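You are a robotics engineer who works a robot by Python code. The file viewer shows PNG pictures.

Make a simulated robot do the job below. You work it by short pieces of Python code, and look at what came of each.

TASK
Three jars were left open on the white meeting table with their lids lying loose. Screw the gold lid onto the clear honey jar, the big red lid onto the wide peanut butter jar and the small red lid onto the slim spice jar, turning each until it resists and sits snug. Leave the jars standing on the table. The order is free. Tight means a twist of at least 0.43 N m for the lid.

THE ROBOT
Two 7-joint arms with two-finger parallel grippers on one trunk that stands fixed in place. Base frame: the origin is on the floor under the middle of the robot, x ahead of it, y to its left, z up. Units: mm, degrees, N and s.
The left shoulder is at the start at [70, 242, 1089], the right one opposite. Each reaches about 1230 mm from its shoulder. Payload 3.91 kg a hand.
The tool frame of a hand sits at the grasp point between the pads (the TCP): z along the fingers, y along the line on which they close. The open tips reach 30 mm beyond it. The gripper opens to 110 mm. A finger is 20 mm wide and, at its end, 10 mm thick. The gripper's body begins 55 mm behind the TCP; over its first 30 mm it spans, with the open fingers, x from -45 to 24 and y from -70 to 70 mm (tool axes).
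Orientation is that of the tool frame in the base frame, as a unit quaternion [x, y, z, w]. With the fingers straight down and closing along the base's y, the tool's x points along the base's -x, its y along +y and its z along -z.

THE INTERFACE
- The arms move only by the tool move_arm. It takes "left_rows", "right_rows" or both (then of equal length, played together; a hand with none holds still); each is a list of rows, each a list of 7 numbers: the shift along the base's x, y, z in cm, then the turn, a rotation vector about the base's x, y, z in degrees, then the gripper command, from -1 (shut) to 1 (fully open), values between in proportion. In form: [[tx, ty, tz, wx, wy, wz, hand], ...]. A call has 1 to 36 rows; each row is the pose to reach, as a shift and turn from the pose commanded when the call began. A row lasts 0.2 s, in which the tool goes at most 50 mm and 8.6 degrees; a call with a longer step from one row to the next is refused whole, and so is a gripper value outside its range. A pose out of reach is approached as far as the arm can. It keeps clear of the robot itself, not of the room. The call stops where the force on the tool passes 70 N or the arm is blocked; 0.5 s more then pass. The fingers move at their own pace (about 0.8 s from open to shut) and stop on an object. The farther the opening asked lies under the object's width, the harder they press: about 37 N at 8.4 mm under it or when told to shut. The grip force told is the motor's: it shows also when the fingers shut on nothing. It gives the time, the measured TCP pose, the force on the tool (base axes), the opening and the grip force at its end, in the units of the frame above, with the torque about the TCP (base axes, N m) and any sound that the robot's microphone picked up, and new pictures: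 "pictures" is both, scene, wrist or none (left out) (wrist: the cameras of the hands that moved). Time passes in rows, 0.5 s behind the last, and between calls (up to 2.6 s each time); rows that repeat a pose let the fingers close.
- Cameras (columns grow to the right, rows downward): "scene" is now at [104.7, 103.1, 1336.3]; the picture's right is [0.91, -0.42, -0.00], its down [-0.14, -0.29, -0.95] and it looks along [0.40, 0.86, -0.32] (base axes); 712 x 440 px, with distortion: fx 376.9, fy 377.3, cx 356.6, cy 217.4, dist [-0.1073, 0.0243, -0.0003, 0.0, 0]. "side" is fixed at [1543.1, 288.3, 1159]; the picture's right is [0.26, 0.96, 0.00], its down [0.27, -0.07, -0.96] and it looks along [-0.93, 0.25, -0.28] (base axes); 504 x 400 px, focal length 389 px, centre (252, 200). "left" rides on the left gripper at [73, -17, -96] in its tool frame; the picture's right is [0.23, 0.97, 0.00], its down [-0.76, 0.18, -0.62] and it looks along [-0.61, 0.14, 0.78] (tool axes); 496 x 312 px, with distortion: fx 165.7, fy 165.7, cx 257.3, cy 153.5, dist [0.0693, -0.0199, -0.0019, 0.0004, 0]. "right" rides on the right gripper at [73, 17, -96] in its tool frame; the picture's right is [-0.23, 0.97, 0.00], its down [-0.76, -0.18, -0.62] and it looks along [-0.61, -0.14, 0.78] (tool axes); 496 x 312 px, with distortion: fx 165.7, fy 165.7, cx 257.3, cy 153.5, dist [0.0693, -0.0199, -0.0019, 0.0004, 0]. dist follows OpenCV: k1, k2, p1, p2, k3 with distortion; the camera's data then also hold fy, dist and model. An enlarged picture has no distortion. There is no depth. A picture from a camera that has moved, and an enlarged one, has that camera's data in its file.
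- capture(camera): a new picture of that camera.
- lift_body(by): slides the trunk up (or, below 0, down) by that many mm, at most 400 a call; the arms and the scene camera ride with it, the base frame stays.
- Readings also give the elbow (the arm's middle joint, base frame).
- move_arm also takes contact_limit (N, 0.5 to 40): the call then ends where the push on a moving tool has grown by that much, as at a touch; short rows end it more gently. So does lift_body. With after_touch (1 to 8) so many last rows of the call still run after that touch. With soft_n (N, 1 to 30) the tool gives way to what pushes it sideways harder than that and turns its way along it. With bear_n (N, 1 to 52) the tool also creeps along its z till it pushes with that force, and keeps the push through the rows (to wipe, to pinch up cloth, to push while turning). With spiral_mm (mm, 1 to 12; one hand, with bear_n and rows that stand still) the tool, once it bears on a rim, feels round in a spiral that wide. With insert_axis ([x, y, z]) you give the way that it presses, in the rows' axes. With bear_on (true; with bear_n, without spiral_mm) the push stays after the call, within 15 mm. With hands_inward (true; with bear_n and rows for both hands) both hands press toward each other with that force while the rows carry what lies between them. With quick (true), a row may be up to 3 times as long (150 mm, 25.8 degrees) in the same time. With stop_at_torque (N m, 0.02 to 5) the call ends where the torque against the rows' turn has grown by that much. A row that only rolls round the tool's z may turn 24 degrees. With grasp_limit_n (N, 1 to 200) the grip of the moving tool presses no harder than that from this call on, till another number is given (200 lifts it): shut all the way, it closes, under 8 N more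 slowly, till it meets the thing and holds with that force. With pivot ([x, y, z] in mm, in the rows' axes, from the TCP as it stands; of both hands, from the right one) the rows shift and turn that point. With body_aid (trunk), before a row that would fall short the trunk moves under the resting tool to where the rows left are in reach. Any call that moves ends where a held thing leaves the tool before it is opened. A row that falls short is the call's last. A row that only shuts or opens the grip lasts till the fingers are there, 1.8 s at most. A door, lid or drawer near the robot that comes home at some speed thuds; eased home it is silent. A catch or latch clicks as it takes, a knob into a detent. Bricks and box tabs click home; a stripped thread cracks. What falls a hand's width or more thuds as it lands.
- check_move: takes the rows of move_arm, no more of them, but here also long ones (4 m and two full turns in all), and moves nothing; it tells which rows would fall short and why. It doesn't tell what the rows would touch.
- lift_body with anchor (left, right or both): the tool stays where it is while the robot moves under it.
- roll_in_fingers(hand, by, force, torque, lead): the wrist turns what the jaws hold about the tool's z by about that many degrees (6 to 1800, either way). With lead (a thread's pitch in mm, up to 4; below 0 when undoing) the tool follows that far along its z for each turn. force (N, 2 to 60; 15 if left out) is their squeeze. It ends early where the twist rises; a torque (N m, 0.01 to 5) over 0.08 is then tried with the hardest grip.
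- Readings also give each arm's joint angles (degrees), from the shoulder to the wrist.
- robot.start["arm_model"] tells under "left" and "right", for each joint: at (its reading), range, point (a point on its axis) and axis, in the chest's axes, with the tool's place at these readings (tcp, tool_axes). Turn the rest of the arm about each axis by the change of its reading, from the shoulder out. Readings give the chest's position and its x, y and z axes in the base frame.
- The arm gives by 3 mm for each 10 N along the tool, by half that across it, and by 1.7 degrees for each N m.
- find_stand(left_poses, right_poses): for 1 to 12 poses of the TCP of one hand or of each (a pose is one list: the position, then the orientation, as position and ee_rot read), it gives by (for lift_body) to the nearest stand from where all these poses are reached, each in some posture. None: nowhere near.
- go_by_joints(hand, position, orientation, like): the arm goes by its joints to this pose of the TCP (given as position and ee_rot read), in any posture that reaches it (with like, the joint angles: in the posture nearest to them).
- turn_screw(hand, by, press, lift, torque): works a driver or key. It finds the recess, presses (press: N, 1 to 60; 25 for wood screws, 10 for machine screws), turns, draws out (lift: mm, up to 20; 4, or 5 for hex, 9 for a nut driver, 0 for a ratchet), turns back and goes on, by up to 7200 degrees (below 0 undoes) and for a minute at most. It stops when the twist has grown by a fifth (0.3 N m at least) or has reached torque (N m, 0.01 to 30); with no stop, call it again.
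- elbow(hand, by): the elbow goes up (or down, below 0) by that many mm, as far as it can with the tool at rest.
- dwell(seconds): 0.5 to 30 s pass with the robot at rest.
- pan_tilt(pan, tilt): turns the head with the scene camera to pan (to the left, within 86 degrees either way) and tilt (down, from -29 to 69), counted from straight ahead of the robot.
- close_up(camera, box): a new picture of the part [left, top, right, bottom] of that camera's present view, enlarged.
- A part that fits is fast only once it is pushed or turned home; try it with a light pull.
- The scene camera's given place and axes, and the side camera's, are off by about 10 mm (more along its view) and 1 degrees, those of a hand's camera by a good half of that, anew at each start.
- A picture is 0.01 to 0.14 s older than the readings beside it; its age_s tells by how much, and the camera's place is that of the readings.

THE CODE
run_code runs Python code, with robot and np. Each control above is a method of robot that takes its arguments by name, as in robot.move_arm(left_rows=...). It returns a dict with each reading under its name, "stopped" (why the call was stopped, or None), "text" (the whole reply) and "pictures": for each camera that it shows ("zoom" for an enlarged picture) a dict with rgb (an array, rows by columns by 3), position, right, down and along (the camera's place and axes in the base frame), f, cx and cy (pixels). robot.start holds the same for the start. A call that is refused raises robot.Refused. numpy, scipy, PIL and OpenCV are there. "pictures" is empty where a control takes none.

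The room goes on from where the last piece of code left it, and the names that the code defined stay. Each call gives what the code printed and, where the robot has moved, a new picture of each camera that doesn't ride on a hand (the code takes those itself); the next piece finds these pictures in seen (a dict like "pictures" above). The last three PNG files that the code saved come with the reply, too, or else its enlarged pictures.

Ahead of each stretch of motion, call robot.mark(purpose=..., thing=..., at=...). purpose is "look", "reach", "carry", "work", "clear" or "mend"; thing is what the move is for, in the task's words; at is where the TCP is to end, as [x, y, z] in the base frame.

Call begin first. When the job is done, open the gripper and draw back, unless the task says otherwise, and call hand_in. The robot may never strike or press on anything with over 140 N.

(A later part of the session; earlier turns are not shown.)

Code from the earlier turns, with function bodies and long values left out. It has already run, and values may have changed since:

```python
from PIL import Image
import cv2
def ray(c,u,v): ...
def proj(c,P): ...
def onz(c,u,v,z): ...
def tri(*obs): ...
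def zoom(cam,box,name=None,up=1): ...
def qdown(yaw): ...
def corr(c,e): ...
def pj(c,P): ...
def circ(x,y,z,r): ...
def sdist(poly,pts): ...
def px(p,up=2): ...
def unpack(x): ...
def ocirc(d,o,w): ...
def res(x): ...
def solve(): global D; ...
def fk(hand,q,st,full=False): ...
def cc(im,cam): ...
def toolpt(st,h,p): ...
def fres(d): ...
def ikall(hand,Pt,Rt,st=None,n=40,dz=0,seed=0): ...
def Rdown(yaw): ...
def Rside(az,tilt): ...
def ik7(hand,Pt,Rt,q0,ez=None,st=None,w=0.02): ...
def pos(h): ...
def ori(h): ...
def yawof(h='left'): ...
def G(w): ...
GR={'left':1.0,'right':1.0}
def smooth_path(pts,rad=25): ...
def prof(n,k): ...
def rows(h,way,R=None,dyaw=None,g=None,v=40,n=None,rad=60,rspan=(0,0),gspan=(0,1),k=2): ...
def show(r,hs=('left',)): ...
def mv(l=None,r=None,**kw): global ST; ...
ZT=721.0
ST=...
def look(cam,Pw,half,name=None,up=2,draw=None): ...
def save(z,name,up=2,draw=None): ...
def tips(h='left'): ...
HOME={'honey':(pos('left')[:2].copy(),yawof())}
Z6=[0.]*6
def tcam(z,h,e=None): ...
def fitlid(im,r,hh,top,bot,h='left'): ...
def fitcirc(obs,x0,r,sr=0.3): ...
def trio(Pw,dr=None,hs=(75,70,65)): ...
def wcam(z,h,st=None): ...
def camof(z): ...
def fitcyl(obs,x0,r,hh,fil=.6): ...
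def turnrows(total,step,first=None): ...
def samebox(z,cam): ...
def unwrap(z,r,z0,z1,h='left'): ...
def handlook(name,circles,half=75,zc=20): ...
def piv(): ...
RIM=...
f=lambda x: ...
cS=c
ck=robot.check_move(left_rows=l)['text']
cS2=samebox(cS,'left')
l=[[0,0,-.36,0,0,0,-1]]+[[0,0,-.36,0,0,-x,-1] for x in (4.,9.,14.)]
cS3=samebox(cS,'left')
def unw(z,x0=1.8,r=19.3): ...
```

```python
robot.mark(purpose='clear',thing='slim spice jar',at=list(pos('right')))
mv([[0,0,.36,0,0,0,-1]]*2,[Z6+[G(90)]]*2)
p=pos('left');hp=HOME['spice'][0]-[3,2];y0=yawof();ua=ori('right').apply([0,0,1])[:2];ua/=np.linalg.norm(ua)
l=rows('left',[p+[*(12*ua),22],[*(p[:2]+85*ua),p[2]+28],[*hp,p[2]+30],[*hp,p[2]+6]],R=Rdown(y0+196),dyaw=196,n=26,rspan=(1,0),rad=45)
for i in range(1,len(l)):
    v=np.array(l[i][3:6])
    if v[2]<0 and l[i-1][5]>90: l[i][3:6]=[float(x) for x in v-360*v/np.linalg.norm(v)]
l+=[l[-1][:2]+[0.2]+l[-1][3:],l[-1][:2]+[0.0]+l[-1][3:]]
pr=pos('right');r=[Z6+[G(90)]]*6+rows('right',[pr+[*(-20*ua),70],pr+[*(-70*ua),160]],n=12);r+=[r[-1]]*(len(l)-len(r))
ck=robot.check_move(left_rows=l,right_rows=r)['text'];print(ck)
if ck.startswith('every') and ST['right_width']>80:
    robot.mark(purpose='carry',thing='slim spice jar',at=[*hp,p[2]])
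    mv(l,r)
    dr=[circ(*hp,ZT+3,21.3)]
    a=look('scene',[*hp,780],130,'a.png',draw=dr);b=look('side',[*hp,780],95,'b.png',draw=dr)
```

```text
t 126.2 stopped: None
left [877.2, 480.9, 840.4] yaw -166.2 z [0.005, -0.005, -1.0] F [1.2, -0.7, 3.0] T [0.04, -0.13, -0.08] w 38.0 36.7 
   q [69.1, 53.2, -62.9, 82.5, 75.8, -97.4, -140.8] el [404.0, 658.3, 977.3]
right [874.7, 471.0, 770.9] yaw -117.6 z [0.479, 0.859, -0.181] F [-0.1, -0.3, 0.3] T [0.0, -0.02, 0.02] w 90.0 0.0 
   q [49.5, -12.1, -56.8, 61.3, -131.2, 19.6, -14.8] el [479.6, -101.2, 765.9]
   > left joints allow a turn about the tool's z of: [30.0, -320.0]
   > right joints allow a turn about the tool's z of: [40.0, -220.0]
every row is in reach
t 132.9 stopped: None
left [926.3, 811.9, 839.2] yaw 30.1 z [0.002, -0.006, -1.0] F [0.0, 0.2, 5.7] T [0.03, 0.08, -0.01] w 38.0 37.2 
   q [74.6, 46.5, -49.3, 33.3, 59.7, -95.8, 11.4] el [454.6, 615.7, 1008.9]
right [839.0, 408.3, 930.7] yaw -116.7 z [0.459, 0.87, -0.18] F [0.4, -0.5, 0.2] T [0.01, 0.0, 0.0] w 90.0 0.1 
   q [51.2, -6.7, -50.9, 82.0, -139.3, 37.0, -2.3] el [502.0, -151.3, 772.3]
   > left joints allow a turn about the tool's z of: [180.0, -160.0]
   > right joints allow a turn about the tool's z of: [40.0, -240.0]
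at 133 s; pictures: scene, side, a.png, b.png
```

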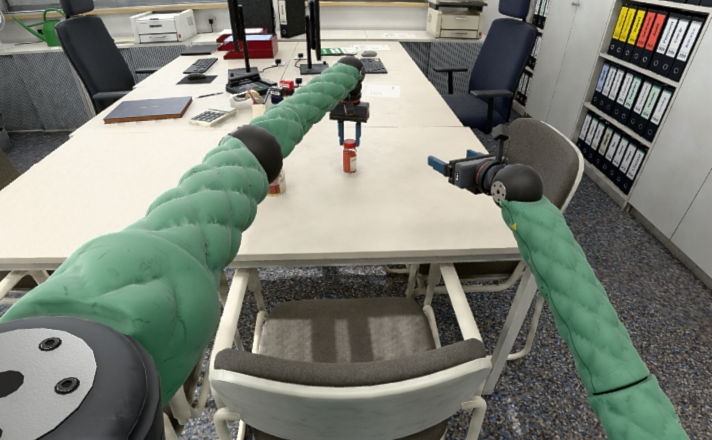

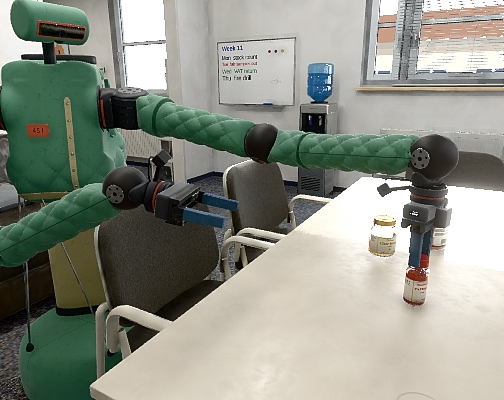

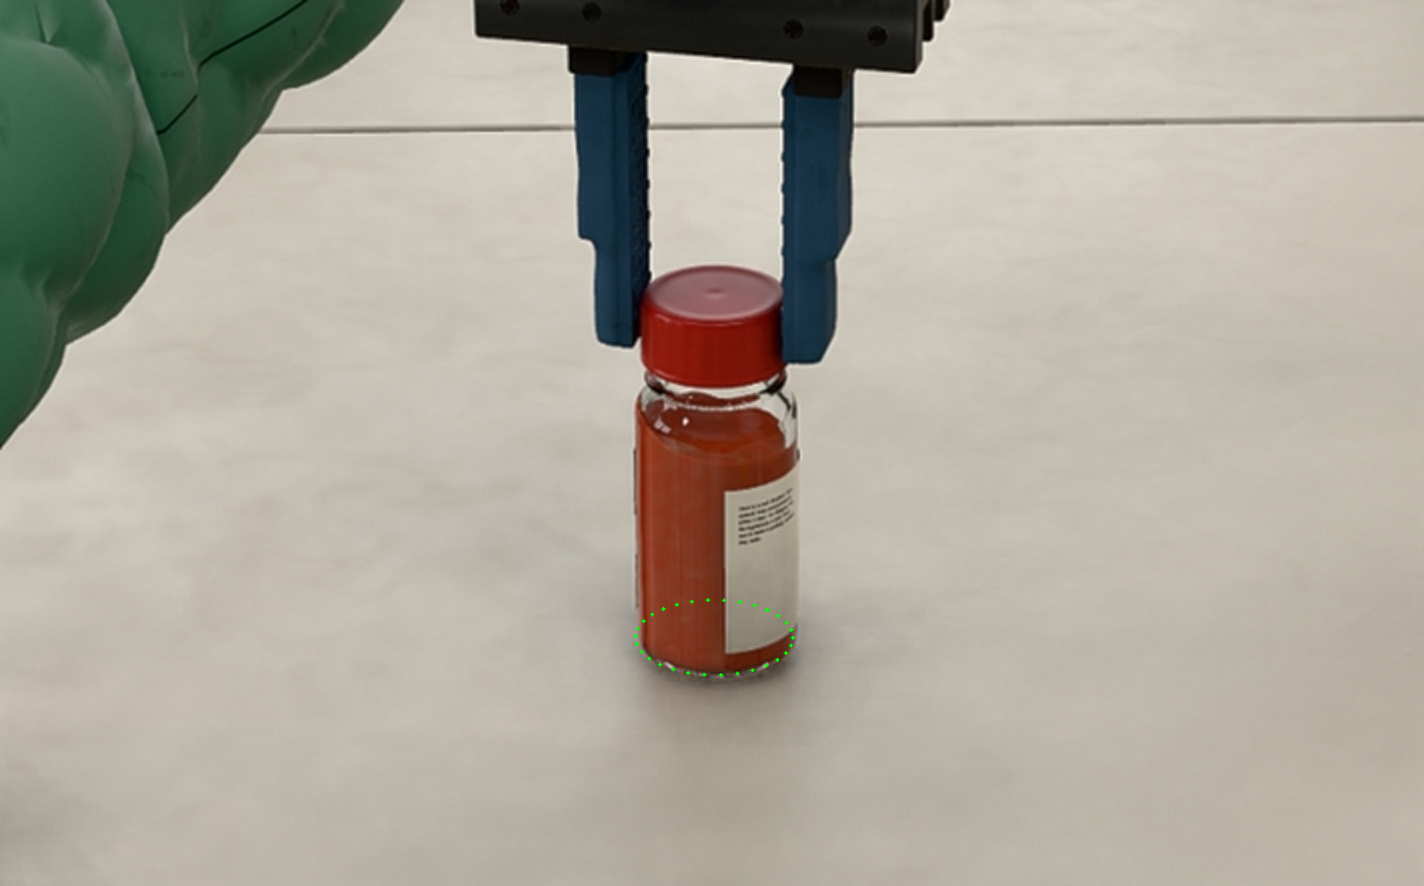

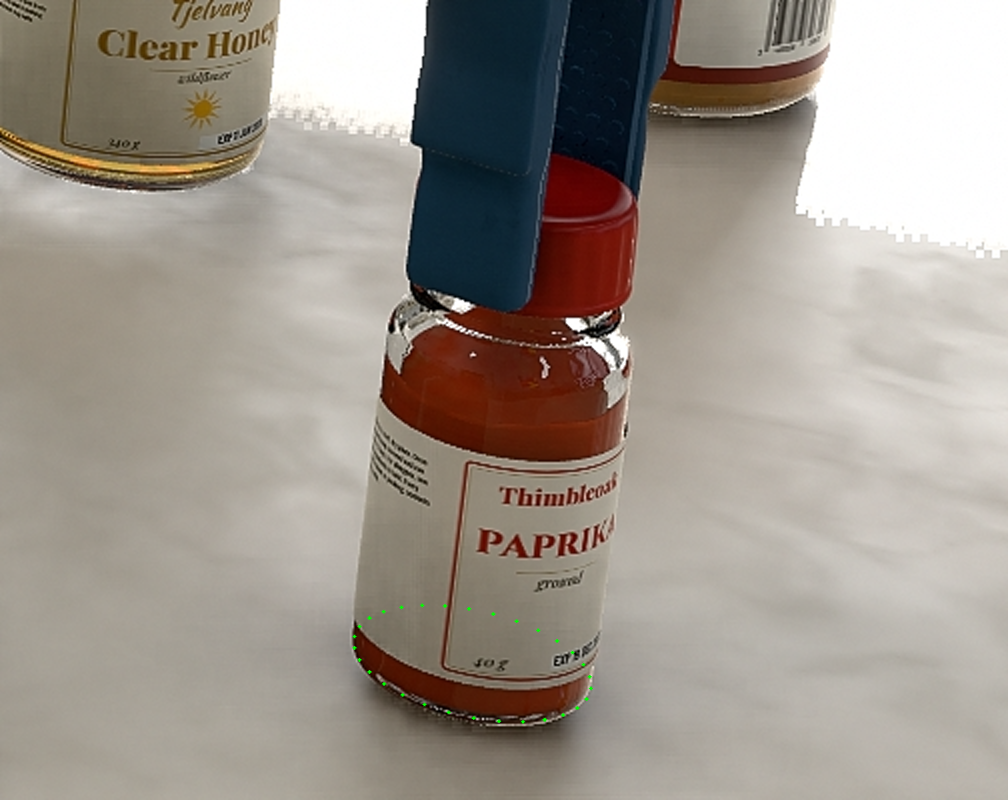

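```python
p=pos('left');E=[800,700,950]
GR['left']=G(76)
l=[[0,0,.12,0,0,0,-1],[0,0,.12,0,0,0,G(76)]]+rows('left',[p+[-3,-2,70],E],g=1,rad=35,gspan=(.2,1))
ck=robot.check_move(left_rows=l)['text'];print(ck)
if ck.startswith('every'):
    robot.mark(purpose='clear',thing='slim spice jar',at=E)
    mv(l)
    a=look('side',[760,900,770],150,'a.png');b=look('right',[770,900,780],300,'b.png');c=look('scene',[926,812,780],130,'c.png')
```

```text
every row is in reach
t 136.5 stopped: None
left [799.9, 701.7, 946.1] yaw 30.0 z [0.0, 0.0, -1.0] F [0.4, -0.2, -0.7] T [0.01, -0.02, -0.02] w 110.0 0.1 
   q [64.4, 64.6, -45.3, 78.7, 74.3, -107.9, 37.2] el [312.6, 720.5, 1002.1]
   > left joints allow a turn about the tool's z of: [210.0, -140.0]
at 137 s; pictures: scene, side, a.png, b.png, c.png
```

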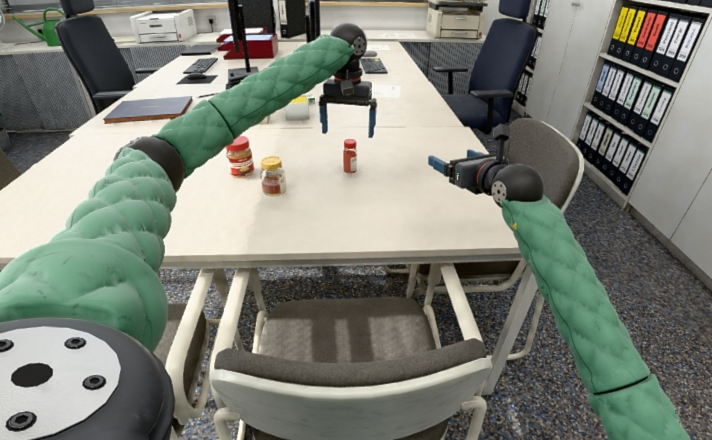

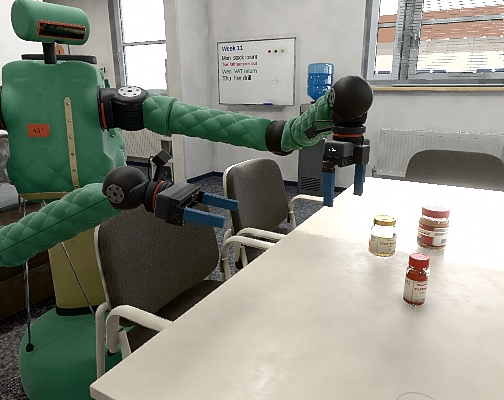

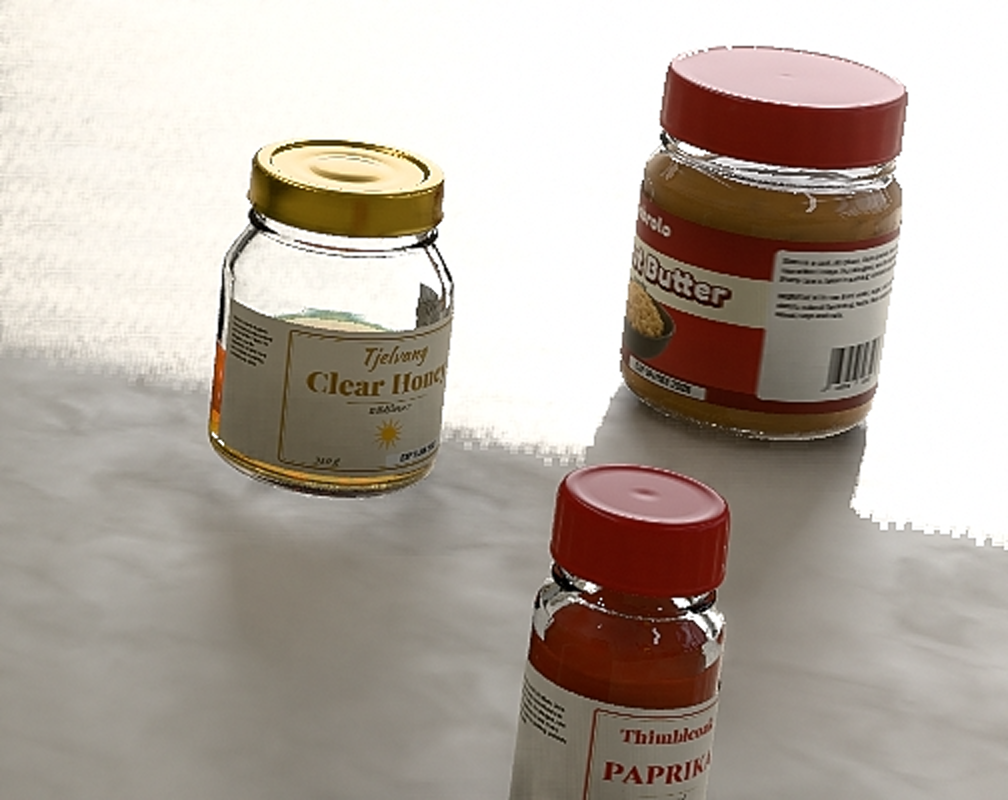

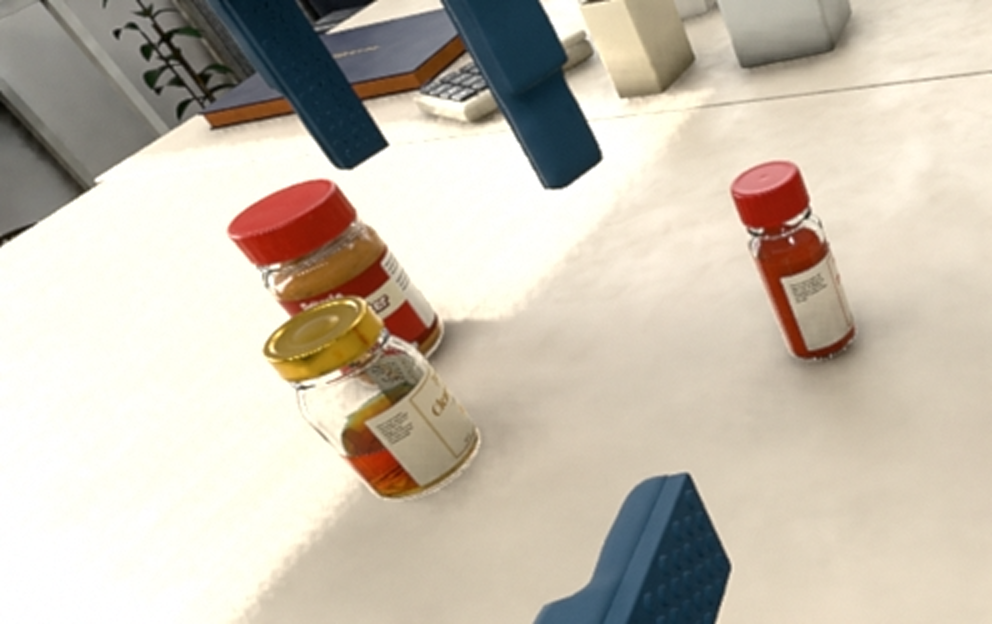

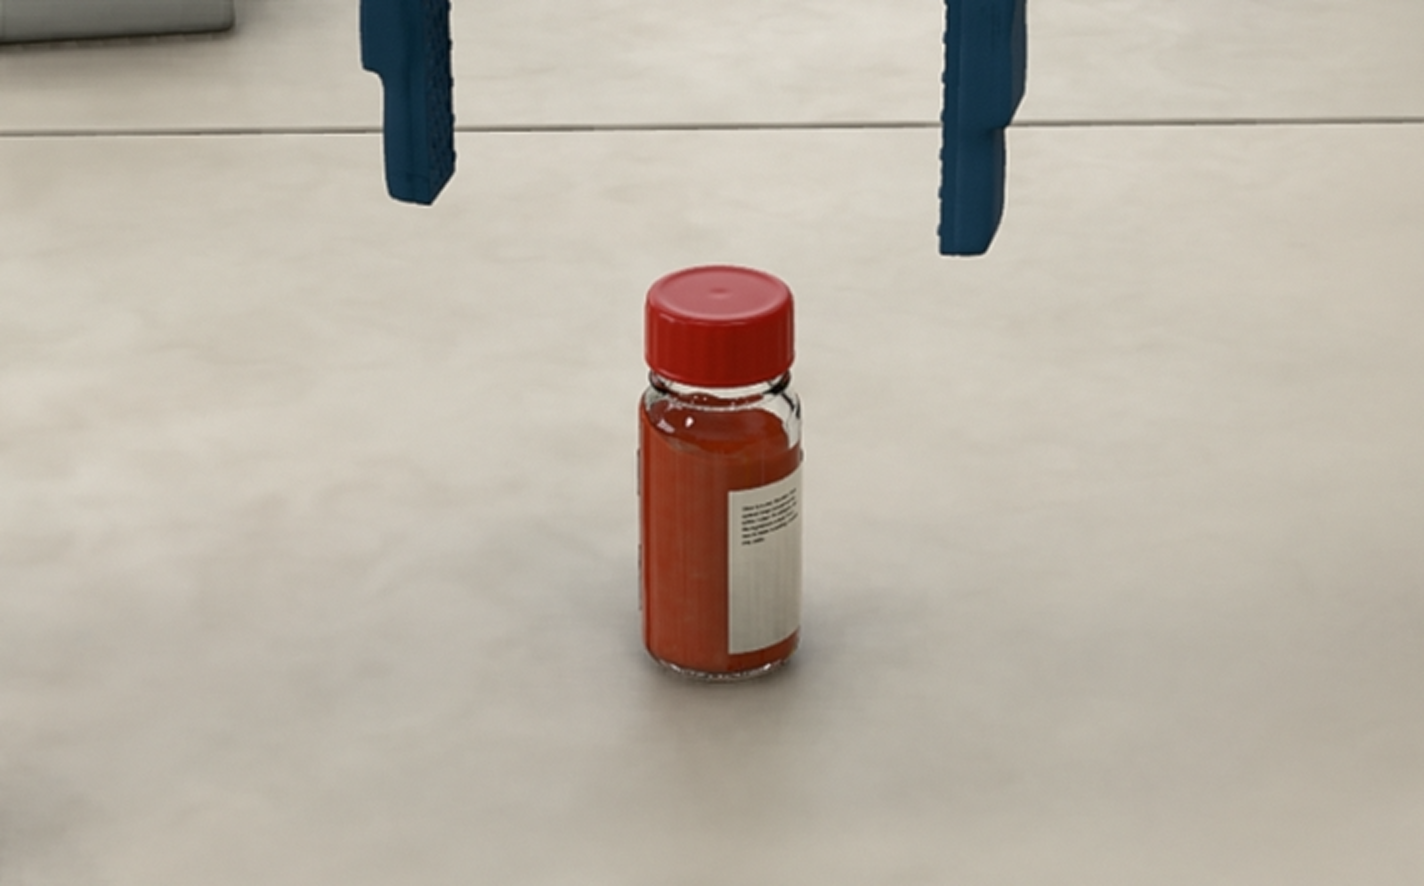

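Request:
hand_in()

```text
Handed in.
```

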